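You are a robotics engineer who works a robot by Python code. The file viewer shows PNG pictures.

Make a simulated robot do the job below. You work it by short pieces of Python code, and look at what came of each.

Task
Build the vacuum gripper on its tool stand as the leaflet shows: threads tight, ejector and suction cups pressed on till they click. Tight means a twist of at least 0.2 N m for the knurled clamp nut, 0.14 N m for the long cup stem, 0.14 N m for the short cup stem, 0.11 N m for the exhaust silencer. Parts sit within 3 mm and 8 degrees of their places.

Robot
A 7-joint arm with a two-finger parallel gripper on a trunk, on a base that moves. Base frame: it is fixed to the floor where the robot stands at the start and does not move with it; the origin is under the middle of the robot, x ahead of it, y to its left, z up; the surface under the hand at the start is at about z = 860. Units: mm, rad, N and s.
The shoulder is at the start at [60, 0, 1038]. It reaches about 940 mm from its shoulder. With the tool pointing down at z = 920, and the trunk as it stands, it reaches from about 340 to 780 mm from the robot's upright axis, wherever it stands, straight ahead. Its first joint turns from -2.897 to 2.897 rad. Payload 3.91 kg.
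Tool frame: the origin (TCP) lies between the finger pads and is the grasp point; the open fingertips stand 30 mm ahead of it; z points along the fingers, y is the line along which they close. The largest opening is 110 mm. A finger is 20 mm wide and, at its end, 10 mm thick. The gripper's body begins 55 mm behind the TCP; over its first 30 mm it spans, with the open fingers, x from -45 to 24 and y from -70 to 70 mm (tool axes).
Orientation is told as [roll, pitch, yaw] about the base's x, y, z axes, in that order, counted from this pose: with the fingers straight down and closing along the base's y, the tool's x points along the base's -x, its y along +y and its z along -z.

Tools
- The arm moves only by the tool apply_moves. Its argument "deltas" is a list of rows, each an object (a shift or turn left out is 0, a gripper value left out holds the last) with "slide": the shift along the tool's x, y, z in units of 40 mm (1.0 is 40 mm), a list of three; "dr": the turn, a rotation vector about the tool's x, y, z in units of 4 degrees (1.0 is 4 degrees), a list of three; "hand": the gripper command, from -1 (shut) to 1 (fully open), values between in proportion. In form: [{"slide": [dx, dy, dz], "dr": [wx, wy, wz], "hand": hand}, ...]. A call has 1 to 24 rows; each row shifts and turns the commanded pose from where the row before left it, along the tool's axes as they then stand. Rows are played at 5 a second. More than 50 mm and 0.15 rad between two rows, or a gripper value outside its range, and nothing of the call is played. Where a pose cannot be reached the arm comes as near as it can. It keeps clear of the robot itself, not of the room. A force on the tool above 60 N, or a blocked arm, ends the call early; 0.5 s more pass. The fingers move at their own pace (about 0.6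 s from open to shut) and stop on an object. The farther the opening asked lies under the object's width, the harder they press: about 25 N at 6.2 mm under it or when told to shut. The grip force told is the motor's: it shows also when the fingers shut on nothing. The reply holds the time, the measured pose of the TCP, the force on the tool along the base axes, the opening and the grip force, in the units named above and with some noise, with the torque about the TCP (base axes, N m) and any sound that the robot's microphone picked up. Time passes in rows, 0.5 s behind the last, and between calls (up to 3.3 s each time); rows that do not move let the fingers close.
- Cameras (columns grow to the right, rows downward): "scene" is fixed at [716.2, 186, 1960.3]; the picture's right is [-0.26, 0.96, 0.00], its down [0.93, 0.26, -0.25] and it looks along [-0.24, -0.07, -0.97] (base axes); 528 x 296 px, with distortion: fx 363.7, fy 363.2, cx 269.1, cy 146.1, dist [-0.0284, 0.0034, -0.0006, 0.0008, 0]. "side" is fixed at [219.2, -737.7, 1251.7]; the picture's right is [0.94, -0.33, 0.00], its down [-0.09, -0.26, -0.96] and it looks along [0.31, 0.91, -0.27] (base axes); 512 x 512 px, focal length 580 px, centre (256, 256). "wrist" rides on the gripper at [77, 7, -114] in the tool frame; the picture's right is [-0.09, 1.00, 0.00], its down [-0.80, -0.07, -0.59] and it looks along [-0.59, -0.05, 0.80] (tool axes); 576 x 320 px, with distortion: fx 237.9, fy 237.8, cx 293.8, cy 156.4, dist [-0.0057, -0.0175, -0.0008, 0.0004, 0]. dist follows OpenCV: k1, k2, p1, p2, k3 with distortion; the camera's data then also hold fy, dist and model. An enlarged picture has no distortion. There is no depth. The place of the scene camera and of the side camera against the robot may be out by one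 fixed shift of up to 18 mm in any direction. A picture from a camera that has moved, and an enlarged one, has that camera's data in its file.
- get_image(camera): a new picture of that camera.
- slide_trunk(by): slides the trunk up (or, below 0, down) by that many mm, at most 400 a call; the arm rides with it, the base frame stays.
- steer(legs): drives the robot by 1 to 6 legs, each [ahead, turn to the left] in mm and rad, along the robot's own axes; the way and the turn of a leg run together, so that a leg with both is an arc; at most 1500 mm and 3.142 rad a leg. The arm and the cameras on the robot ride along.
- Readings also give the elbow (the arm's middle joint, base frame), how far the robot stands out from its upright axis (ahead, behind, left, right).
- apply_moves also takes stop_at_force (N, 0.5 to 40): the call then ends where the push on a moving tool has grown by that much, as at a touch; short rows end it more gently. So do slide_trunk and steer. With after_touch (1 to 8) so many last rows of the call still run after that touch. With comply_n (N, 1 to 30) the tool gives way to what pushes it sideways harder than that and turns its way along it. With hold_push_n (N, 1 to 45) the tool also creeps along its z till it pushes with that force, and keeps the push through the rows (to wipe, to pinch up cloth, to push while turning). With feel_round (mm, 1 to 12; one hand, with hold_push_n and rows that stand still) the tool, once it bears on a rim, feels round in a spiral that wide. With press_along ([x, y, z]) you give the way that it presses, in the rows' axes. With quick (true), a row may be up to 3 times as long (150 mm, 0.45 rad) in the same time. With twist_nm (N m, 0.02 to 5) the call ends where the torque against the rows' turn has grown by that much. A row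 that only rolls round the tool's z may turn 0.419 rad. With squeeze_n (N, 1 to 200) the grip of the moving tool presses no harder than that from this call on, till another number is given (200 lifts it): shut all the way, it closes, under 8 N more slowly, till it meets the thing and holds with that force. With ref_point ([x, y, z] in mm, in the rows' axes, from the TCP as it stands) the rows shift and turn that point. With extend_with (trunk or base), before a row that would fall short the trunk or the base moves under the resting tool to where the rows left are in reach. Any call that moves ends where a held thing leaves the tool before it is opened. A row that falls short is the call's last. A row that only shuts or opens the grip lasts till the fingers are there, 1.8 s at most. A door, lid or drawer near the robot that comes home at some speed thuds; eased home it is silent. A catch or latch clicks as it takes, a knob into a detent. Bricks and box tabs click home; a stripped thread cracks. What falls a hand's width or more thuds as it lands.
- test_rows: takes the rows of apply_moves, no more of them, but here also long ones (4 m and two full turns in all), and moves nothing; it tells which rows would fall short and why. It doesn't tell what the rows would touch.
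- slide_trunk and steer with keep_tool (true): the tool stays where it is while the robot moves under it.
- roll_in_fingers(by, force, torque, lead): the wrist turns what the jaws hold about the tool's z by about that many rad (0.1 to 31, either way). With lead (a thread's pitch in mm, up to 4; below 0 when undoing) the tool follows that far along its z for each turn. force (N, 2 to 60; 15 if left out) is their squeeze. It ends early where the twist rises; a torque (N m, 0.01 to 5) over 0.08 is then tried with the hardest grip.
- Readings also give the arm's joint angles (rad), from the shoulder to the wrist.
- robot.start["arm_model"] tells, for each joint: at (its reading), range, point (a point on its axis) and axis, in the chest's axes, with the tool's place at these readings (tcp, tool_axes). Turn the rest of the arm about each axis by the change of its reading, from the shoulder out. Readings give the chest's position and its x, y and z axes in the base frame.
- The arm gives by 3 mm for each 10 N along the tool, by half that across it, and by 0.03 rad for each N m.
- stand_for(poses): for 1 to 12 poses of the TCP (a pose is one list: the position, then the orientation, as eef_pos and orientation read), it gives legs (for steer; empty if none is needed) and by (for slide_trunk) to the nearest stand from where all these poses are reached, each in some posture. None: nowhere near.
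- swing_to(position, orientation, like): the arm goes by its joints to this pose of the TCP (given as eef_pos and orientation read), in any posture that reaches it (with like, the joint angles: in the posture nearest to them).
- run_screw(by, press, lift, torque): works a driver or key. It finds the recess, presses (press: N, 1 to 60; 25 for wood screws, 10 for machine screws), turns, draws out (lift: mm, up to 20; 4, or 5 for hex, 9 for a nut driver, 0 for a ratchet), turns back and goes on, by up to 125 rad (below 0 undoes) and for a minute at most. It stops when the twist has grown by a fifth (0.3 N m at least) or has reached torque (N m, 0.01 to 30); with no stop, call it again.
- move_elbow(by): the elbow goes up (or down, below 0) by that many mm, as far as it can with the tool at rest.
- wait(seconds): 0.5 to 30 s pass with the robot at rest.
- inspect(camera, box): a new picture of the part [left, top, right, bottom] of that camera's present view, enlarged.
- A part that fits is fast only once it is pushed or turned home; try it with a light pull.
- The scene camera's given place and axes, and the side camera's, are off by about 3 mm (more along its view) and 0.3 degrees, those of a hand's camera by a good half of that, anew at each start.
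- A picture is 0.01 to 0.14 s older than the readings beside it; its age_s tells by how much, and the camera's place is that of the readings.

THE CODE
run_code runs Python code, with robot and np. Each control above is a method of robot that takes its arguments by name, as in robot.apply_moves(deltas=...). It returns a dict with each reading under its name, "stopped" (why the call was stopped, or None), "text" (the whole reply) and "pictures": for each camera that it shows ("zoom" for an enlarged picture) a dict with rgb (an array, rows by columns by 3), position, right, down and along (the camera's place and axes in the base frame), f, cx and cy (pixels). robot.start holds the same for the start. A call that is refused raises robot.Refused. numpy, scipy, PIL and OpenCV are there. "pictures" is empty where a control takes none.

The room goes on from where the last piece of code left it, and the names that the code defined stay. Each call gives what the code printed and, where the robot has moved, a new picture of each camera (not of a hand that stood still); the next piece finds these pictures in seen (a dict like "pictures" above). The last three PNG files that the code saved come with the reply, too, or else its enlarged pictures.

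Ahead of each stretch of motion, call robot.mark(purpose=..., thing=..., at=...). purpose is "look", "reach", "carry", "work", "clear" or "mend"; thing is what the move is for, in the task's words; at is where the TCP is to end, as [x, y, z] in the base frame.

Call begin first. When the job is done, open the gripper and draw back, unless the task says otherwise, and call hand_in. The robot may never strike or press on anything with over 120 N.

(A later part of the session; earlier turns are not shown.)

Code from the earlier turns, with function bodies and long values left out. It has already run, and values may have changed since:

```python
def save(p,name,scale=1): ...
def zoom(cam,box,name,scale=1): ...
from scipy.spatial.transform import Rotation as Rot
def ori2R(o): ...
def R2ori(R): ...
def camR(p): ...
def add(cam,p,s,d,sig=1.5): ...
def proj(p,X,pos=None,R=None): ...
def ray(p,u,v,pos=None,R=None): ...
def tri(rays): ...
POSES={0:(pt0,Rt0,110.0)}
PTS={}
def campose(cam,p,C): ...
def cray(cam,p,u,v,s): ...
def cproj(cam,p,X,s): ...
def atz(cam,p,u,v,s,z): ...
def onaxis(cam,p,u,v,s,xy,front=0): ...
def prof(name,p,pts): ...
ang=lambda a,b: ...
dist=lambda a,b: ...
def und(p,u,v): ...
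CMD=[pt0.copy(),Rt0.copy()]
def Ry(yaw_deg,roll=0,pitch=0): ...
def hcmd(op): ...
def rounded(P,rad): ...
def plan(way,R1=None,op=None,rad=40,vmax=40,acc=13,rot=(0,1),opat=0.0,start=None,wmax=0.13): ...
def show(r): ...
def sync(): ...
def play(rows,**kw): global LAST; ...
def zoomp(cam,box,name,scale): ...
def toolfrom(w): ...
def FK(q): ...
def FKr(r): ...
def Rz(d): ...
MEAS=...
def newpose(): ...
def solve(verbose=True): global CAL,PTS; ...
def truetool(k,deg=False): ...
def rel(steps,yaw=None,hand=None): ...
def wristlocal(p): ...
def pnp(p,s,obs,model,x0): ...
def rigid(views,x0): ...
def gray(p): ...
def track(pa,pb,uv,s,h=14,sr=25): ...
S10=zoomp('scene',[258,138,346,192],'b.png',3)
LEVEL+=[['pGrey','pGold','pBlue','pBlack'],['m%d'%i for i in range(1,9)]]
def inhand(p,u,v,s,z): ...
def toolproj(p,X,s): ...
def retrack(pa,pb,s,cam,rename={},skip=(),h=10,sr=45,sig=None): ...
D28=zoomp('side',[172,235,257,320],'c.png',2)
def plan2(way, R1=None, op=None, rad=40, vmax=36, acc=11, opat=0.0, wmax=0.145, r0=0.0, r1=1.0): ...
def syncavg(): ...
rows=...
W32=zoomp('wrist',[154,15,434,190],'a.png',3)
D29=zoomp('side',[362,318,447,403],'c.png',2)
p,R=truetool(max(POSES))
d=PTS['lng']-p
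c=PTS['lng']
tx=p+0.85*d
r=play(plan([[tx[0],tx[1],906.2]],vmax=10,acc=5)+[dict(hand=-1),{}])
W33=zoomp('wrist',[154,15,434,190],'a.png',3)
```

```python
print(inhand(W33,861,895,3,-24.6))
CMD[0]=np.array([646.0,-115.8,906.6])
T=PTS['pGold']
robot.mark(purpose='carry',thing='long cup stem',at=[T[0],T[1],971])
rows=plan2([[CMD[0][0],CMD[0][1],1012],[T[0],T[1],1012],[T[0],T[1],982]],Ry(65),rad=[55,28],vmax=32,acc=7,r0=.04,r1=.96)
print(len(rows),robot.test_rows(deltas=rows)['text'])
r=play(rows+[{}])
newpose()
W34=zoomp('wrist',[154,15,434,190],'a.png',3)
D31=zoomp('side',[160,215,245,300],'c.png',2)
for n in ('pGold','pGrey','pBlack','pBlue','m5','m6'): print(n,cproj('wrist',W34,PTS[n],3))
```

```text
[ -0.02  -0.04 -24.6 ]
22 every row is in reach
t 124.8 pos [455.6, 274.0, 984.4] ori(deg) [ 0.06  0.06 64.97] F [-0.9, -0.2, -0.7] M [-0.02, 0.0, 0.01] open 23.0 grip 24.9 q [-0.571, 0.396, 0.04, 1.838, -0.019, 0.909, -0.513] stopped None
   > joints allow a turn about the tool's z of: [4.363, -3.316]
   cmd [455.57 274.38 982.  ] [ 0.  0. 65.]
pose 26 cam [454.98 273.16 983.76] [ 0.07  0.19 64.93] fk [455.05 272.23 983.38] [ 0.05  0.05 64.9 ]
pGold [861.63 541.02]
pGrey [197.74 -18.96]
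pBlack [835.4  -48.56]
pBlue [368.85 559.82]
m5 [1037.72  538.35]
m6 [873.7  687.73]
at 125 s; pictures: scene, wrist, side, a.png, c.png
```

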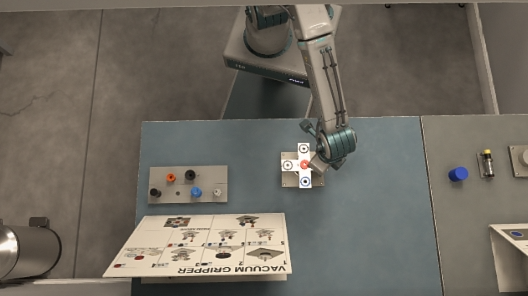

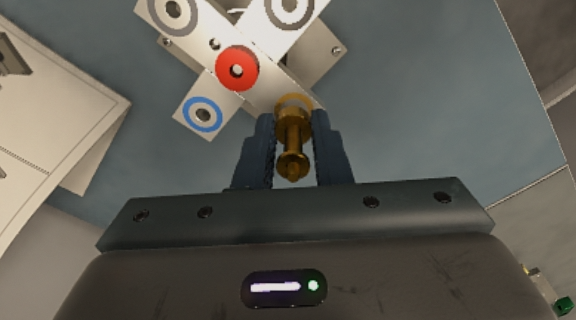

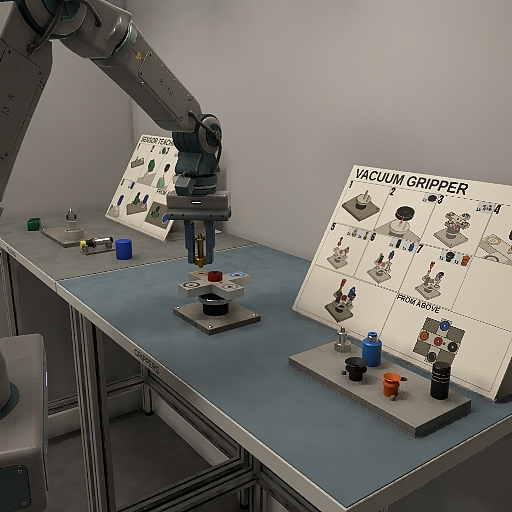

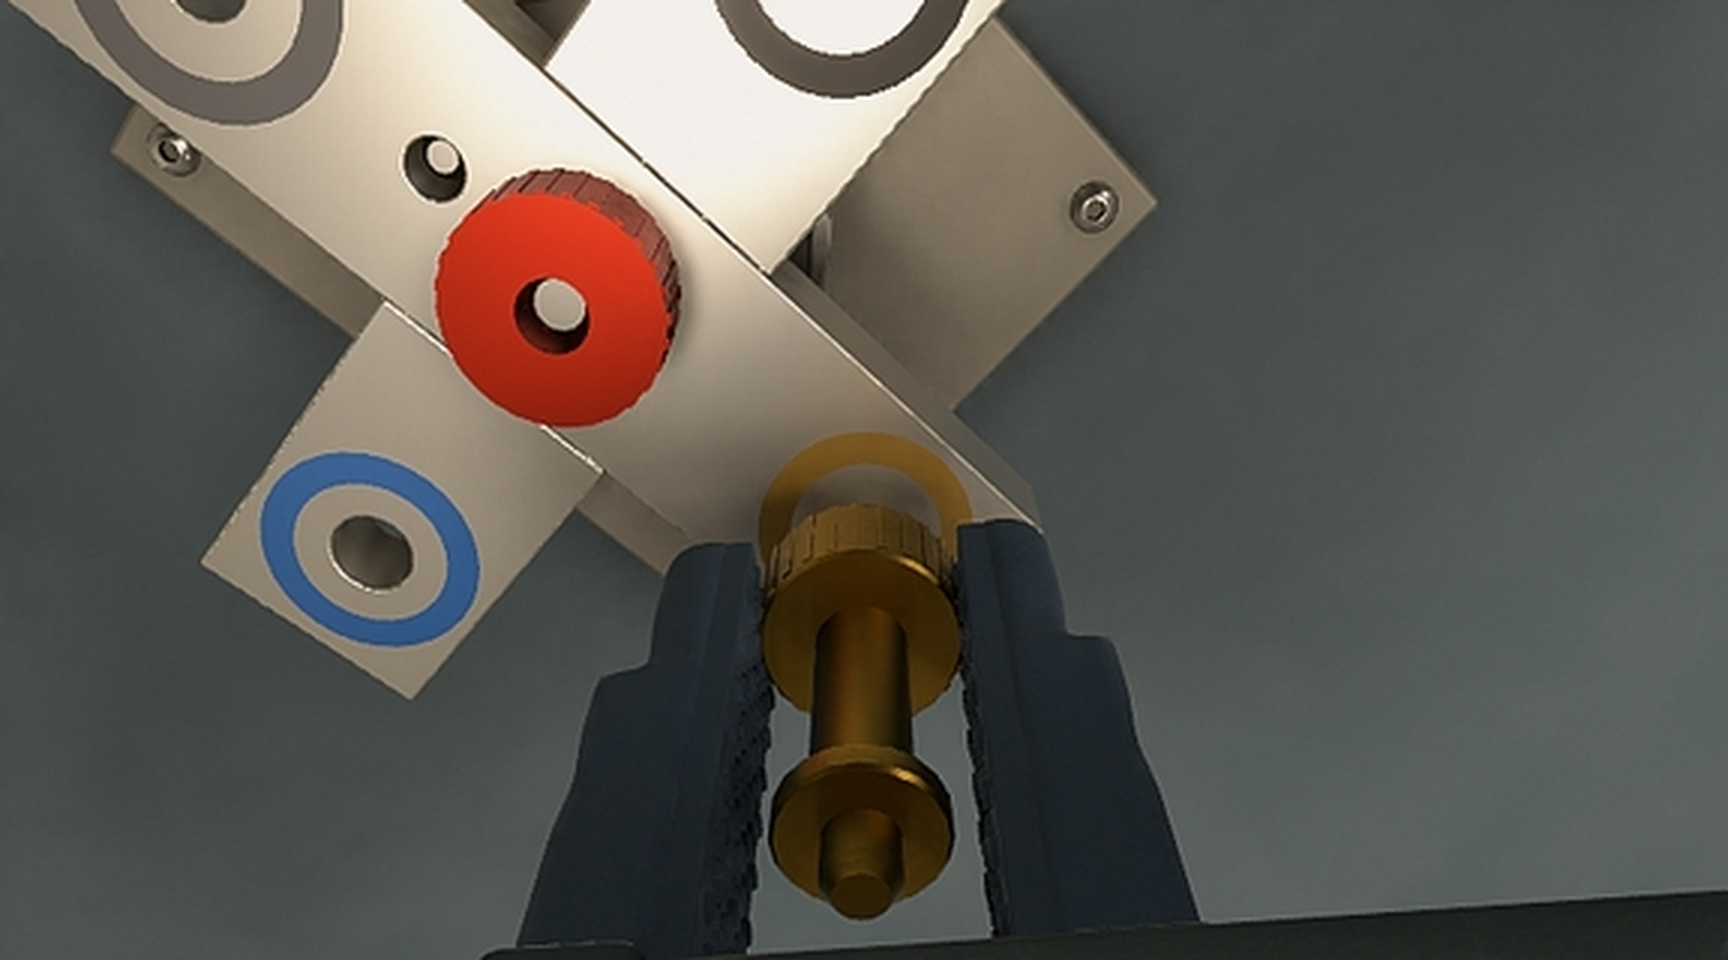

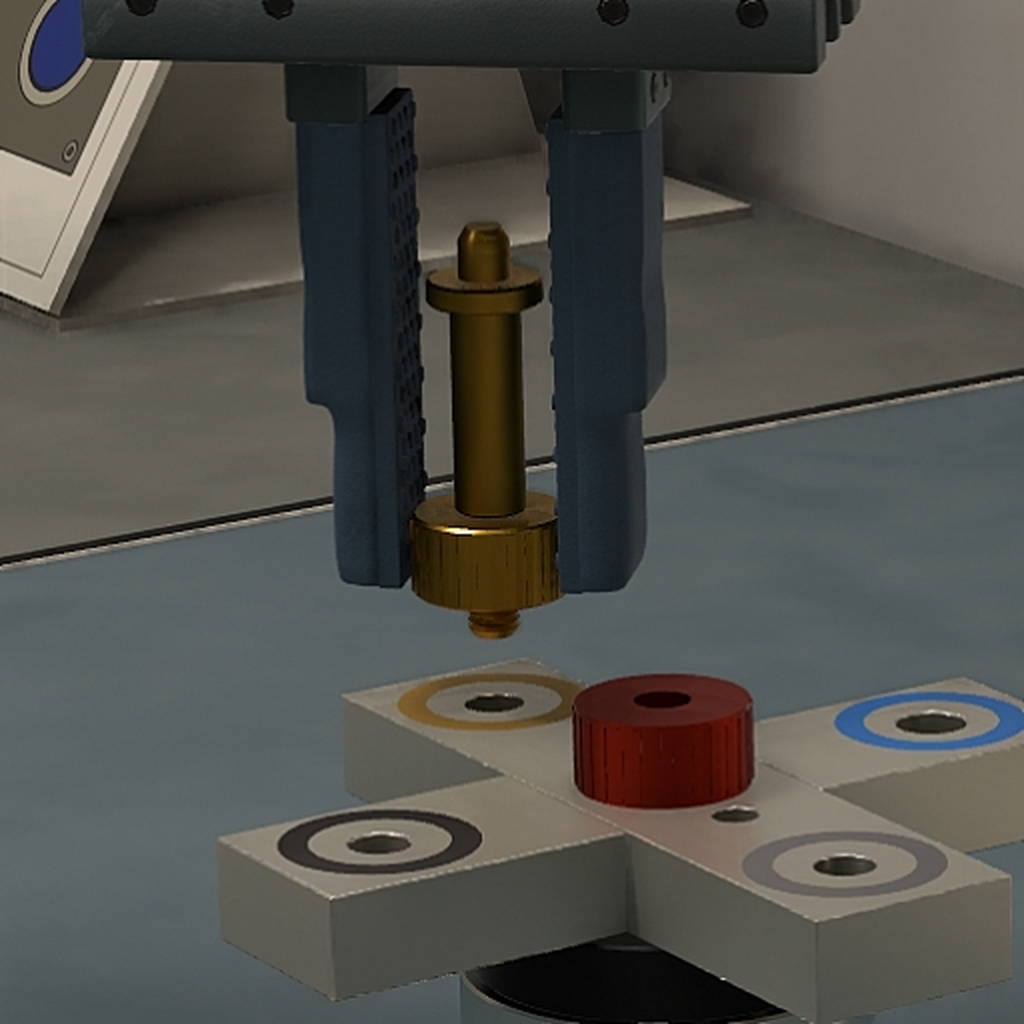

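```python
add('wrist',W34,3,dict(pBlue=(371,555),m8=(201,563),m7=(411,699),stB=(1158,204),stD=(111,150),stud=(559.5,304),pin=(441,156),lng2=(861,895)),1.5)
add('side',D31,2,dict(lng2=(484,226),pGold=(494,702),pBlue=(931.5,721),pGrey=(845,863.5),pBlack=(380,842)))
solve(['lng2','pGold','stud'])
p,R=truetool(max(POSES)); print(R.T@(PTS['lng2']-p),PTS['pGold']-PTS['lng2'])
print(onaxis('side',D31,494,634,2,PTS['lng2']),onaxis('side',D31,494,634,2,PTS['pGold']), cproj('side',D31,PTS['pGold'],2))
```

```text
cost 101.4 566 [ 0.13  0.46  1.16 -1.95  4.5   0.36 -0.26  0.88 -0.05]
bad wrist 1 F-+ [-0.24 -2.89]
stud [469.86 226.9  940.9 ]
pGold [455.51 274.35 932.78]
lng2 [ 455.58  272.83 1009.18]
tool 26 [455.75 273.39 983.81] [ 0.05  0.09 64.95]
[  0.63  -0.07 -25.37] [ -0.07   1.53 -76.4 ]
[ -0.12 944.2 ] [  0.3  943.76] [494.08 701.51]
at 125 s; pictures: none, as the robot has not moved
```

```python
CMD[0]=p.copy(); CMD[1]=Ry(65)
steps=[[0,.7,-2],[0,.6,-3.5],[0,0,-3],[0,0,-1.5]]+[[0,0,-1]]*9
r=play(rel(steps),stop_at_force=4)
newpose()
D32=zoomp('side',[160,215,245,300],'c.png',2)
W35=zoomp('wrist',[154,15,434,190],None,3)
retrack(W34,W35,3,'wrist',{'lng2':'lng3'},sr=70); retrack(D31,D32,2,'side',{'lng2':'lng3'},skip=('pGold','pBlue','pGrey','pBlack'),h=20,sr=120)
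solve(['lng3','pGold'])
```

```text
t 126.8 pos [454.5, 274.5, 970.5] ori(deg) [ 0.06  0.06 64.97] F [-0.4, 0.0, 0.3] M [0.02, 0.02, -0.01] open 23.0 grip 25.1 q [-0.572, 0.417, 0.042, 1.85, -0.023, 0.876, -0.51] stopped stopped in row 7: the force on the tool changed by as much as was asked; the commanded pose now lies on the row's line, as far along as the tool got
   > joints allow a turn about the tool's z of: [4.363, -3.316]
   > stopped in row 7: the force on the tool changed by as much as was asked; the commanded pose now lies on the row's line, as far along as the tool got
   cmd [455.75 274.69 964.81] [ 0.  0. 65.]
pose 27 cam [454.89 274.87 970.89] [ 0.08  0.16 65.  ] fk [454.89 273.5  969.87] [-0.02  0.07 65.05]
weak stud 0.8987263
cost 107.3 591 [ 0.15  0.43  1.17 -2.08  4.38  0.25 -0.26  0.88 -0.05]
bad wrist 1 F-+ [-0.2  -2.89]
pGold [455.44 274.35 932.78]
lng3 [455.36 273.86 995.66]
tool 27 [455.57 274.43 970.45] [ 0.05  0.08 65.  ]
at 127 s; pictures: scene, wrist, side, c.png
```

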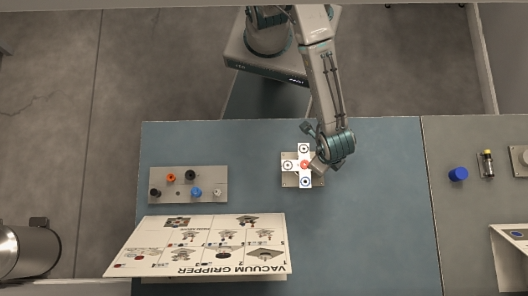

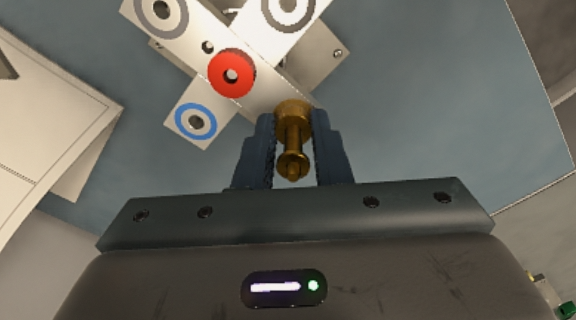

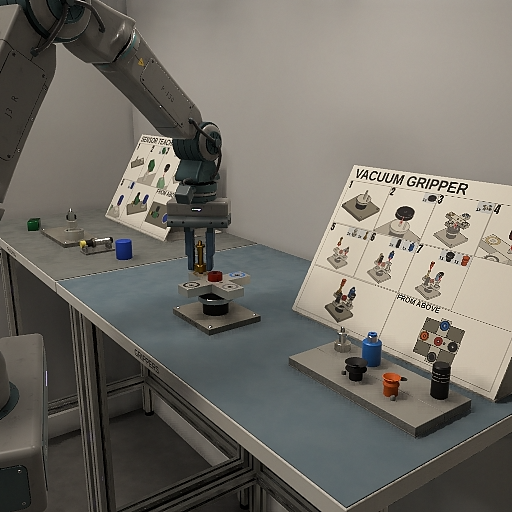

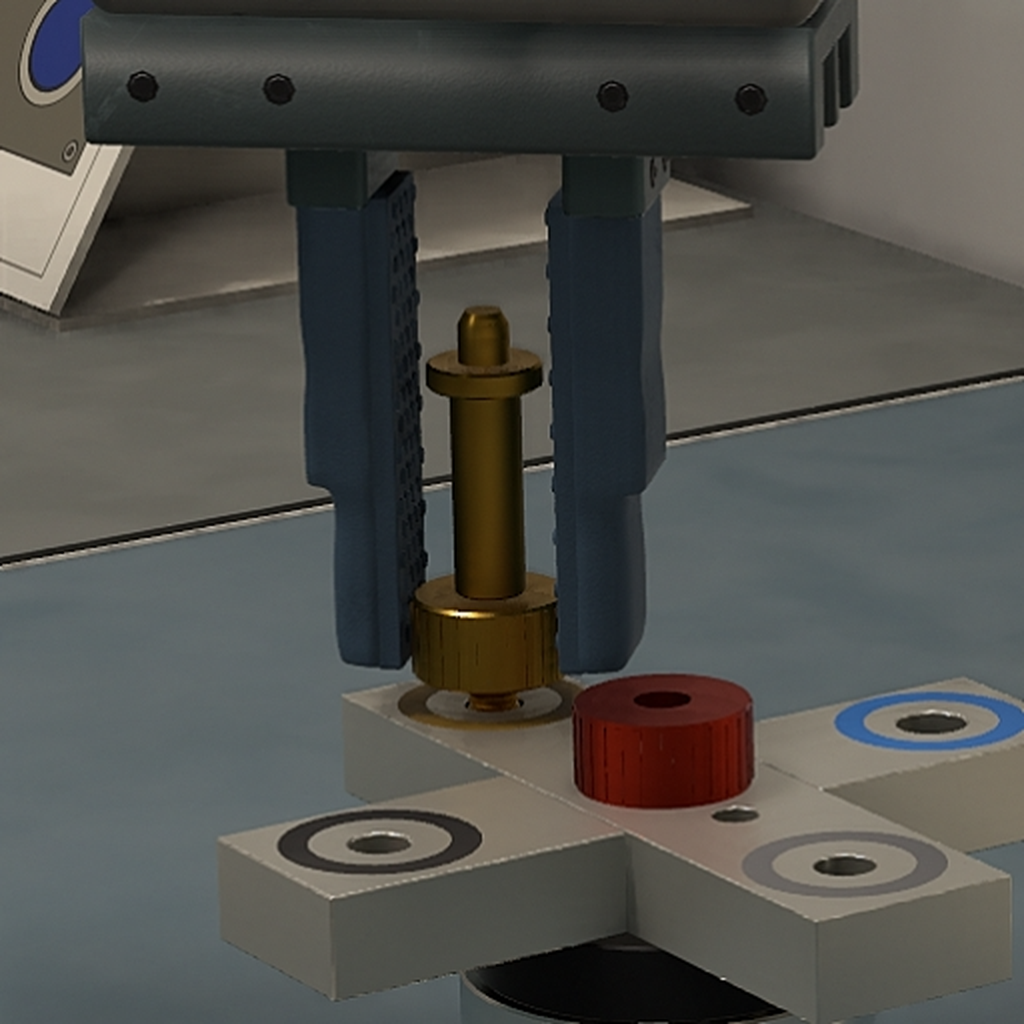

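```python
def start_thread(corr=(0,0),push=5):
    rows=rel([[corr[0],corr[1],-.6],[0,0,0]])+[dict(dr=[0,0,a/4]) for a in (8,15,20,20,20,20,20,20,20,12,5)]
    return play(rows,hold_push_n=push,twist_nm=0.2)
def regrip_back(op,rise=2.5):
    rows=[dict(hand=hcmd(op))]+[dict(dr=[0,0,-a/4]) for a in (8,18,23,23,23,23,23,23,18,8)]
    for i in (1,-1): rows[i]=dict(dr=[0,0,-2],slide=[0,0,-rise/80])
    return play(rows)
CMD[0]=truetool(27)[0]; CMD[1]=Ry(65)
robot.mark(purpose='work',thing='long cup stem',at=[455.5,274.4,965])
r=start_thread((0,.15))
newpose()
D33=zoomp('side',[160,215,245,300],'c.png',2)
e,q=track(D32,D33,(484,330),2,20,40); print(e,q,'drop',e[1]/6.25)
```

```text
t 129.8 pos [455.4, 273.2, 970.8] ori(deg) [   0.      0.06 -115.11] F [-0.1, -0.5, 4.5] M [-0.02, 0.02, 0.04] open 23.0 grip 24.6 q [-1.084, 0.483, -0.614, 1.852, 0.346, 0.913, 2.32] stopped None
   > joints allow a turn about the tool's z of: [1.222, -6.283]
   cmd [455.57 274.58 969.85] [   0.    0. -115.]
pose 28 cam [454.79 273.68 970.46] [   0.07    0.19 -115.28] fk [454.69 273.28 969.93] [   0.03    0.1  -115.19]
[0.11 4.12] 0.9948392 drop 0.6598034989833832
at 130 s; pictures: scene, wrist, side, c.png
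```

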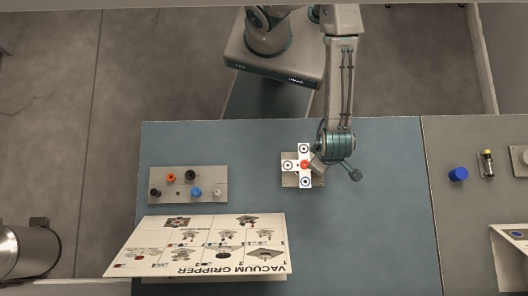

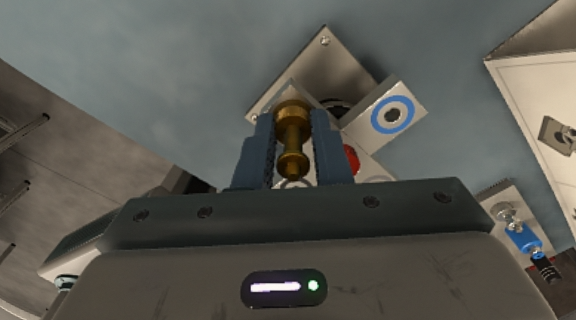

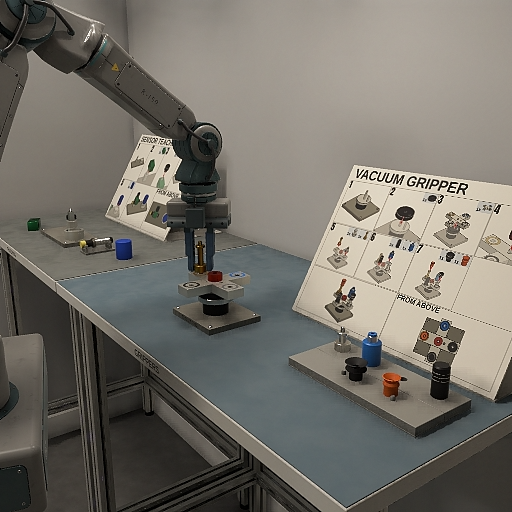

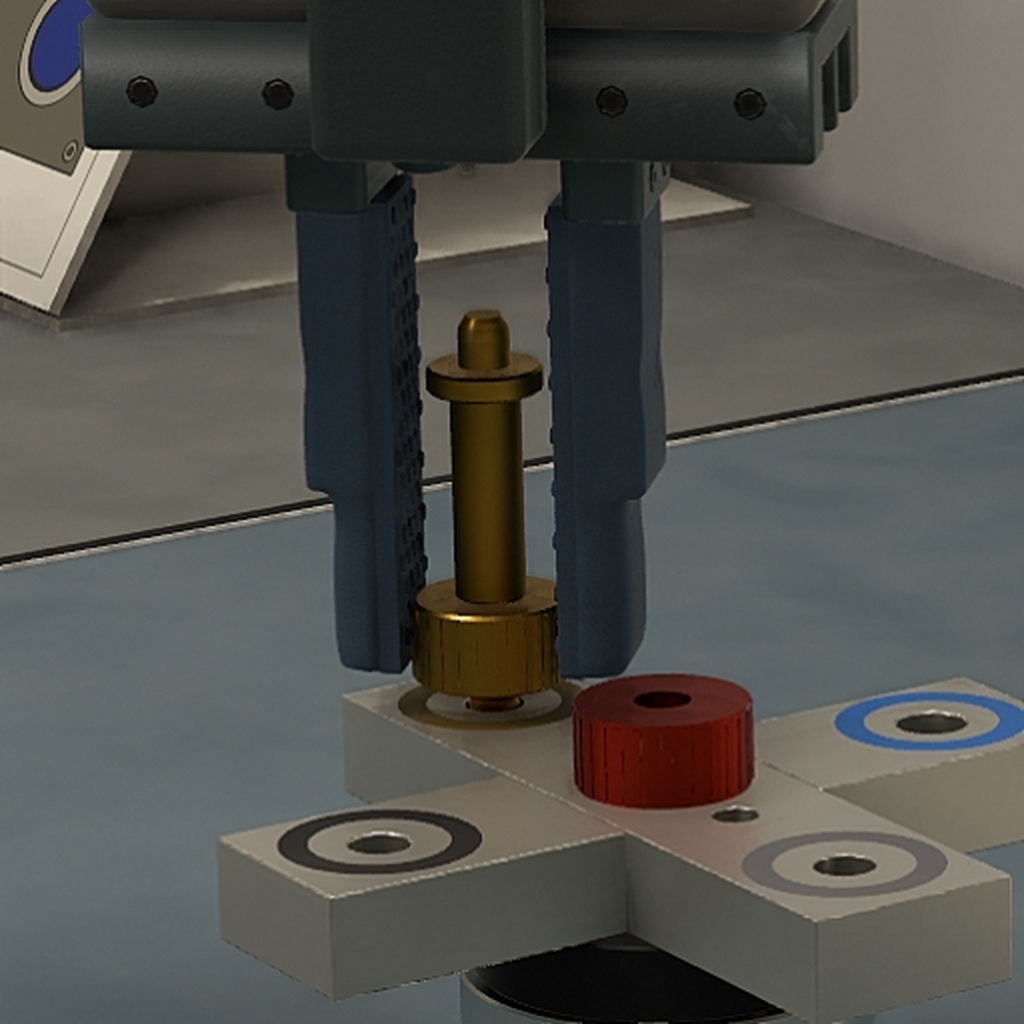

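```python
r=regrip_back(34)
Dq=zoomp('side',[160,215,245,300],None,2); e,q=track(D33,Dq,(484,334),2,14,40); print(e,q)
assert np.abs(e).max()<5 and q>.8
r=robot.roll_in_fingers(by=28,force=18,torque=0.22,lead=1.25); LAST=r; show(r); sync(); print(r['elbow'])
newpose()
D34=zoomp('side',[160,215,245,300],'c.png',2)
print(cproj('side',D34,np.r_[PTS['pGold'][:2],990.65],2))
```

```text
t 132.6 pos [455.3, 273.4, 971.1] ori(deg) [-0.06 -0.06 75.11] F [-0.7, 0.4, -0.1] M [-0.01, -0.01, -0.01] open 34.4 grip 0.1 q [-0.485, 0.419, 0.152, 1.852, -0.082, 0.874, -0.634] stopped None
   > joints allow a turn about the tool's z of: [4.538, -3.142]
   cmd [455.4 273.2 973.3] [-0.01 -0.06 74.89]
[ 0.35 -0.14] 0.9503641
t 189.0 pos [456.1, 274.7, 964.9] ori(deg) [ -0.17  -0.06 -40.68] F [0.0, 0.2, -0.3] M [0.0, -0.02, 0.01] open 37.4 grip 0.1 q [-0.843, 0.442, -0.298, 1.852, 0.162, 0.874, 1.176] stopped the twist at the wrist rose to the torque asked for
   > mean force: [-0.1, -0.29, 0.05]
   > fingers rolled: 21.712
   > strokes: 10
   > stopped: the twist at the wrist rose to the torque asked for
[196.0, 137.7, 1365.1]
pose 29 cam [456.76 274.26 965.19] [ -0.23  -0.03 -40.56] fk [455.38 274.1  964.34] [ -0.18  -0.07 -40.6 ]
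[483.43 341.66]
at 189 s; pictures: scene, wrist, side, c.png
```

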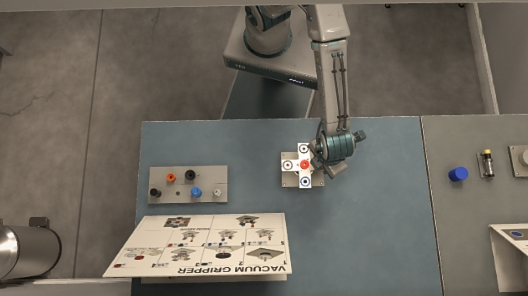

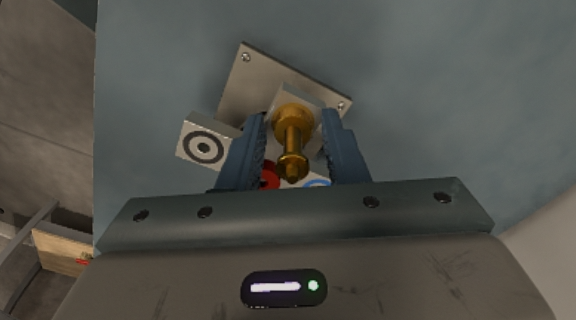

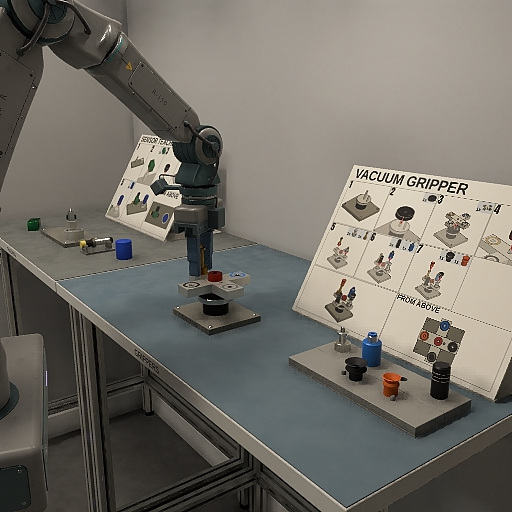

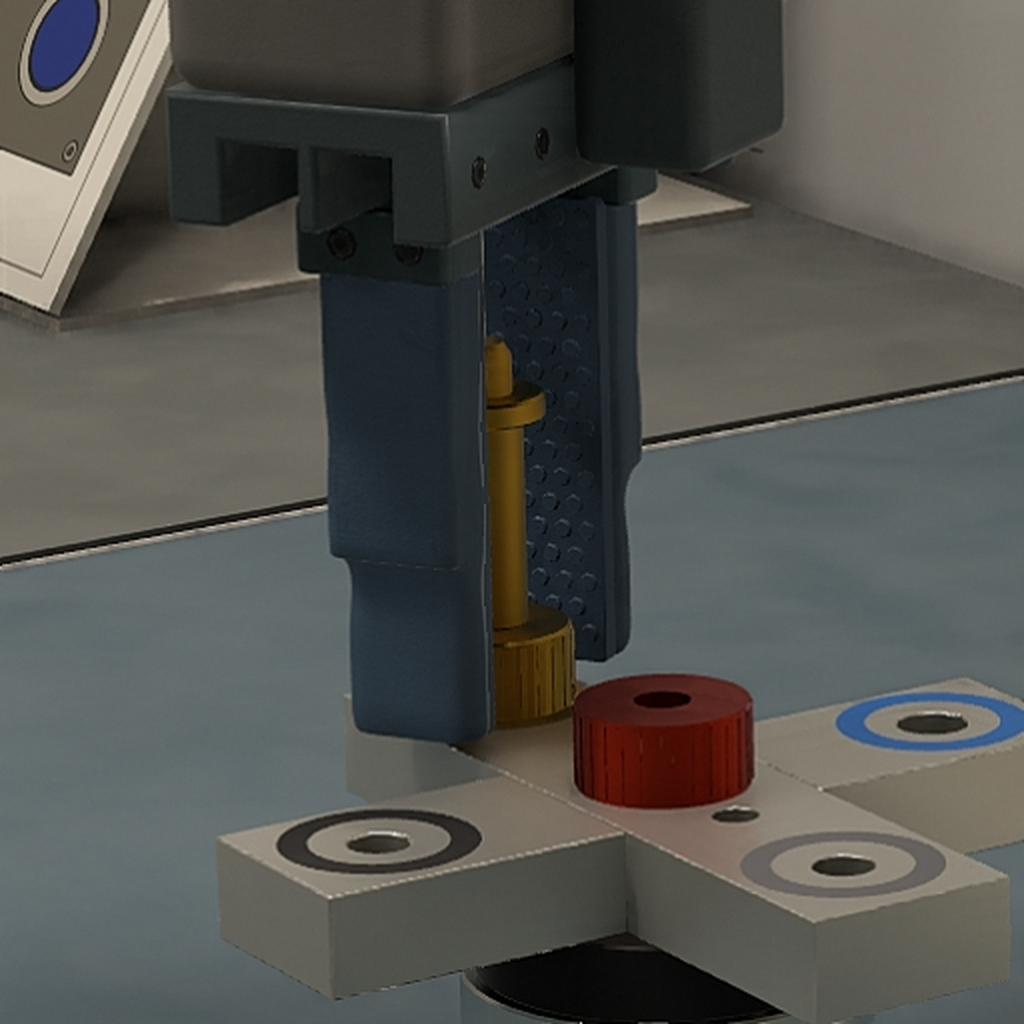

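```python
syncavg()
c=PTS['sht']; print(c)
rows=plan2([[CMD[0][0],CMD[0][1],1048],[c[0],c[1],1005],[c[0],c[1],930]],Ry(5),op=42,opat=.3,rad=[34,48],r0=.08,r1=.95)
print(len(rows),robot.test_rows(deltas=rows)['text'])
robot.mark(purpose='reach',thing='short cup stem',at=[c[0],c[1],906.5])
r=play(rows+[{}])
newpose()
W36=zoomp('wrist',[134,15,414,190],'a.png',3)
D35=zoomp('side',[168,225,253,310],'c.png',2)
S11=zoomp('scene',[258,138,346,192],None,3)
for n in ('sht','ej','bcup','rk3'): print(n,cproj('wrist',W36,PTS[n],3))
```

```text
[610.86  -1.66 911.72]
16 every row is in reach
t 192.6 pos [610.7, -1.9, 929.6] ori(deg) [-0.06 -0.11  4.98] F [-0.1, -0.5, -0.3] M [-0.01, 0.02, 0.0] open 42.1 grip 0.0 q [-0.168, 0.639, -0.244, 1.621, 0.183, 0.901, -0.23] stopped None
   > joints allow a turn about the tool's z of: [3.84, -3.665]
   cmd [610.86  -1.66 930.  ] [0. 0. 5.]
pose 30 cam [610.98  -1.49 930.49] [-0.06 -0.04  4.96] fk [610.12  -2.82 929.23] [-0.11 -0.16  4.98]
sht [972.96 649.57]
ej [497.62 818.84]
bcup [176.76 393.34]
rk3 [1218.33  620.84]
at 193 s; pictures: scene, wrist, side, a.png, c.png
```

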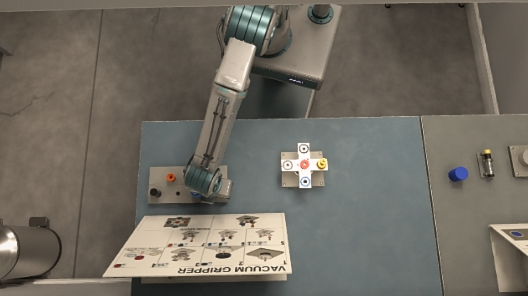

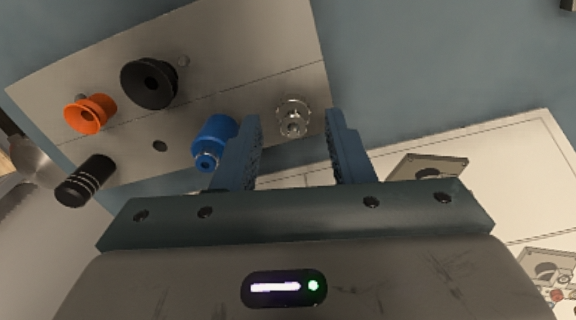

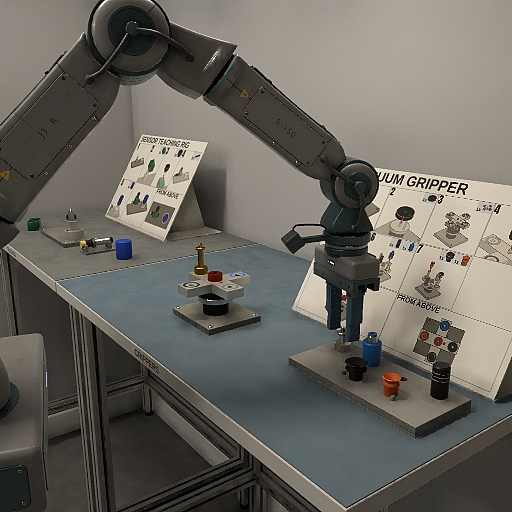

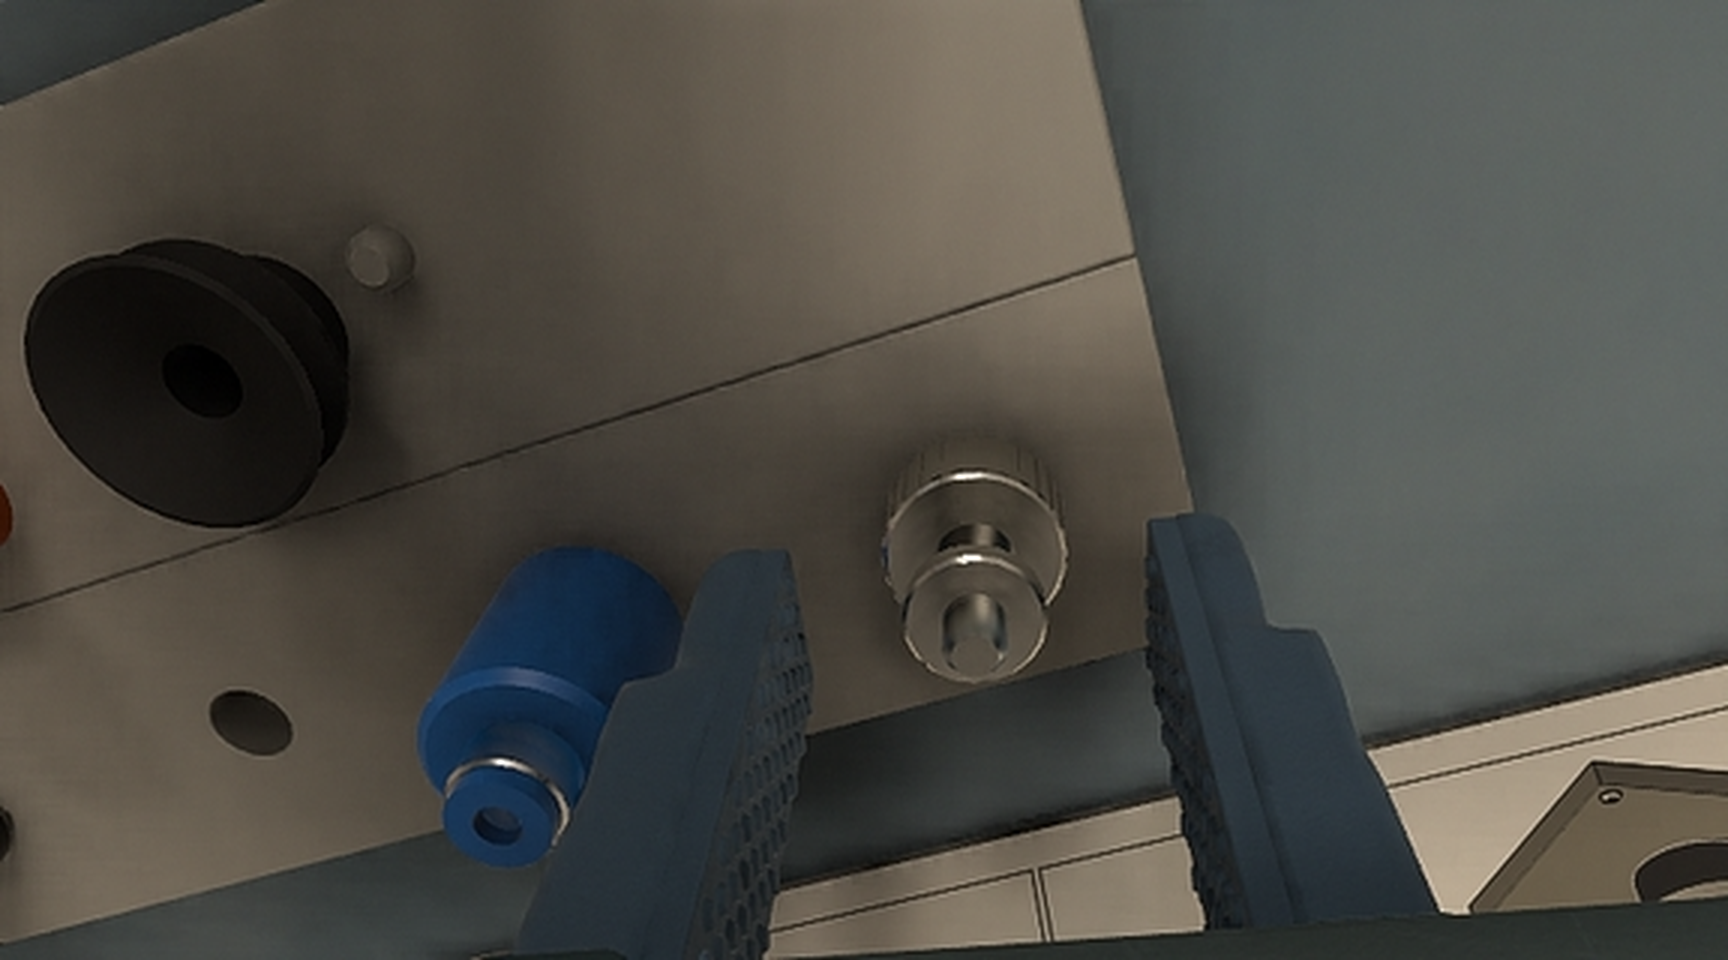

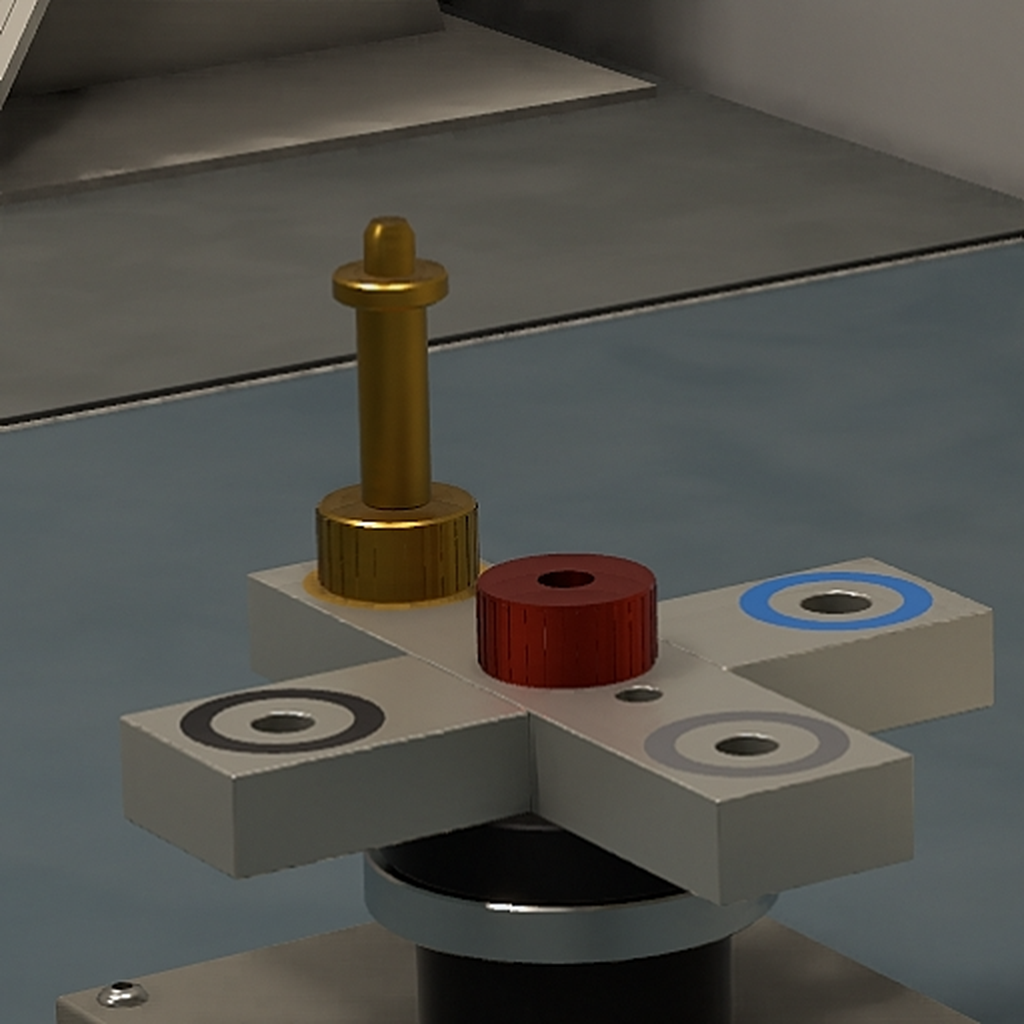

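```python
ren={n:'q'+n for n in ['pGrey','pBlue','pBlack']+['m%d'%i for i in range(1,9)]}
retrack(S10,S11,3,'scene',ren,skip=('pGold',),h=12,sr=12)
add('side',D35,2,dict(qpGrey=(747,743),qpBlue=(836,601),qpBlack=(282,721),qm1=(913,755),qm2=(718,800),qm3=(234,776),qm4=(121,717),qm5=(247,574),qm7=(869,556),qm8=(993,608)))
LEVEL+=[['qpGrey','qpBlue','qpBlack','pGold'],['qm%d'%i for i in range(1,9)]+['m1']]
add('wrist',W36,3,dict(sht=(973.5,651),ej=(499,823),peg1=(368,266)),1.5)
add('wrist',W36,3,dict(bcup=(174,396)),3)
solve(['sht','qpGrey','qpBlue','qpBlack'])
p,R=truetool(max(POSES)); d=PTS['sht']-p; print(d)
assert np.abs(d[:2]).max()<4
CMD[0]=p.copy(); CMD[1]=Ry(5)
tx=p+0.85*d+[.2,0,0]
r=play(plan([[tx[0],tx[1],906.2]],vmax=10,acc=5)+[dict(hand=-1),{}])
newpose()
W37=zoomp('wrist',[222,90,366,170],'a.png',2)
print(toolproj(W37,[0,0,-5],2))
```

```text
weak m5 0.8327205
cost 112.6 631 [ 0.15  0.44  1.14 -2.14  4.46  0.43 -0.26  0.89 -0.05]
bad wrist 1 F-+ [-0.2  -2.93]
sht [610.79  -1.76 911.63]
qpGrey [484.05 180.57 932.77]
qpBlue [516.74 241.61 932.76]
qpBlack [422.96 213.41 932.76]
tool 30 [610.75  -1.68 929.96] [-0.06 -0.11  4.95]
[  0.04  -0.08 -18.33]
t 194.4 pos [612.1, -0.7, 906.8] ori(deg) [-0.06 -0.11  4.98] F [0.0, 0.2, 0.0] M [-0.04, -0.01, 0.0] open 23.2 grip 25.1 q [-0.162, 0.674, -0.234, 1.634, 0.19, 0.853, -0.234] stopped None
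   > mean force: [0.1, -0.21, -0.47]
   > joints allow a turn about the tool's z of: [3.84, -3.665]
   cmd [610.98  -1.75 906.2 ] [0. 0. 5.]
pose 31 cam [611.23  -0.65 906.55] [-0.09 -0.02  4.96] fk [610.44  -2.48 905.98] [-0.17 -0.15  4.96]
[572.66 519.78]
at 194 s; pictures: scene, wrist, side, a.png
```

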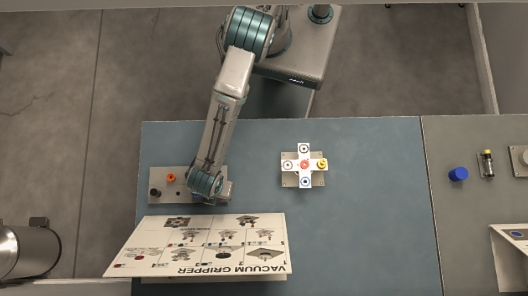

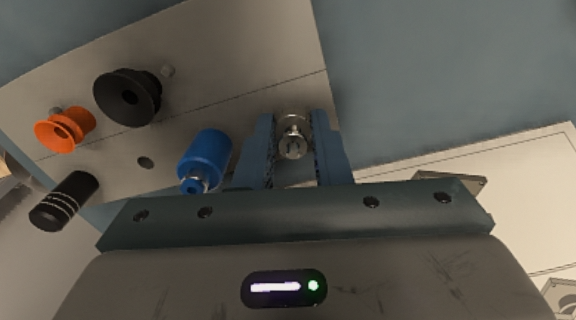

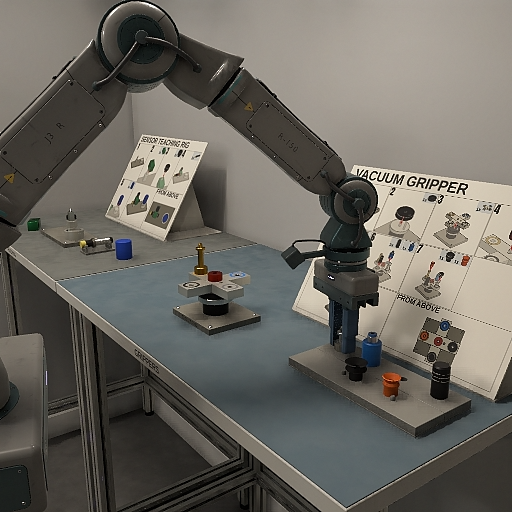

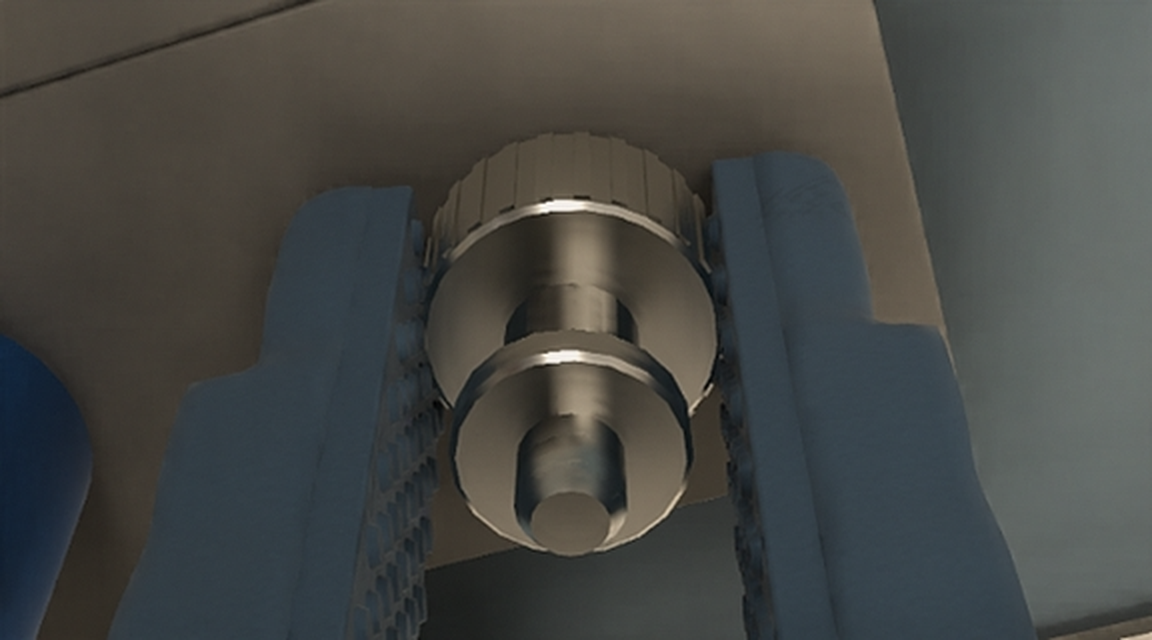

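```python
T=PTS['qpGrey']
robot.mark(purpose='carry',thing='short cup stem',at=[T[0],T[1],971])
rows=plan2([[CMD[0][0],CMD[0][1],1003],[T[0],T[1]+.4,1003],[T[0],T[1]+.4,977]],Ry(65),rad=[55,25],vmax=30,acc=7,r0=.04,r1=.96)
print(len(rows))
r=play(rows+[{}])
newpose()
W38=zoomp('wrist',[174,30,474,200],'a.png',3)
D36=zoomp('side',[178,228,263,313],'c.png',2)
for n in ('qpGrey','qpBlack','qm1','qm2','qm3','qm4','stA','stB','stD'): print(n,cproj('wrist',W38,PTS[n],3))
```

```text
15
t 197.8 pos [482.8, 182.0, 976.5] ori(deg) [ 0.   -0.17 64.86] F [0.0, -0.3, 0.0] M [0.01, -0.01, -0.01] open 23.2 grip 25.0 q [-0.361, 0.363, 0.051, 1.918, -0.023, 0.86, -0.709] stopped None
   > joints allow a turn about the tool's z of: [4.712, -3.142]
   cmd [484.05 180.97 977.  ] [ 0.  0. 65.]
pose 32 cam [484.26 182.25 976.01] [ 0.02  0.15 64.87] fk [482.96 180.41 975.77] [-0.02 -0.07 64.9 ]
qpGrey [682.77 478.66]
qpBlack [1221.78  461.57]
qm1 [493.89 480.24]
qm2 [668.96 290.36]
qm3 [1268.81  271.39]
qm4 [1413.37  447.96]
stA [858.04 -30.54]
stB [1336.21  511.21]
stD [414.24 473.66]
at 198 s; pictures: scene, wrist, side, a.png, c.png
```

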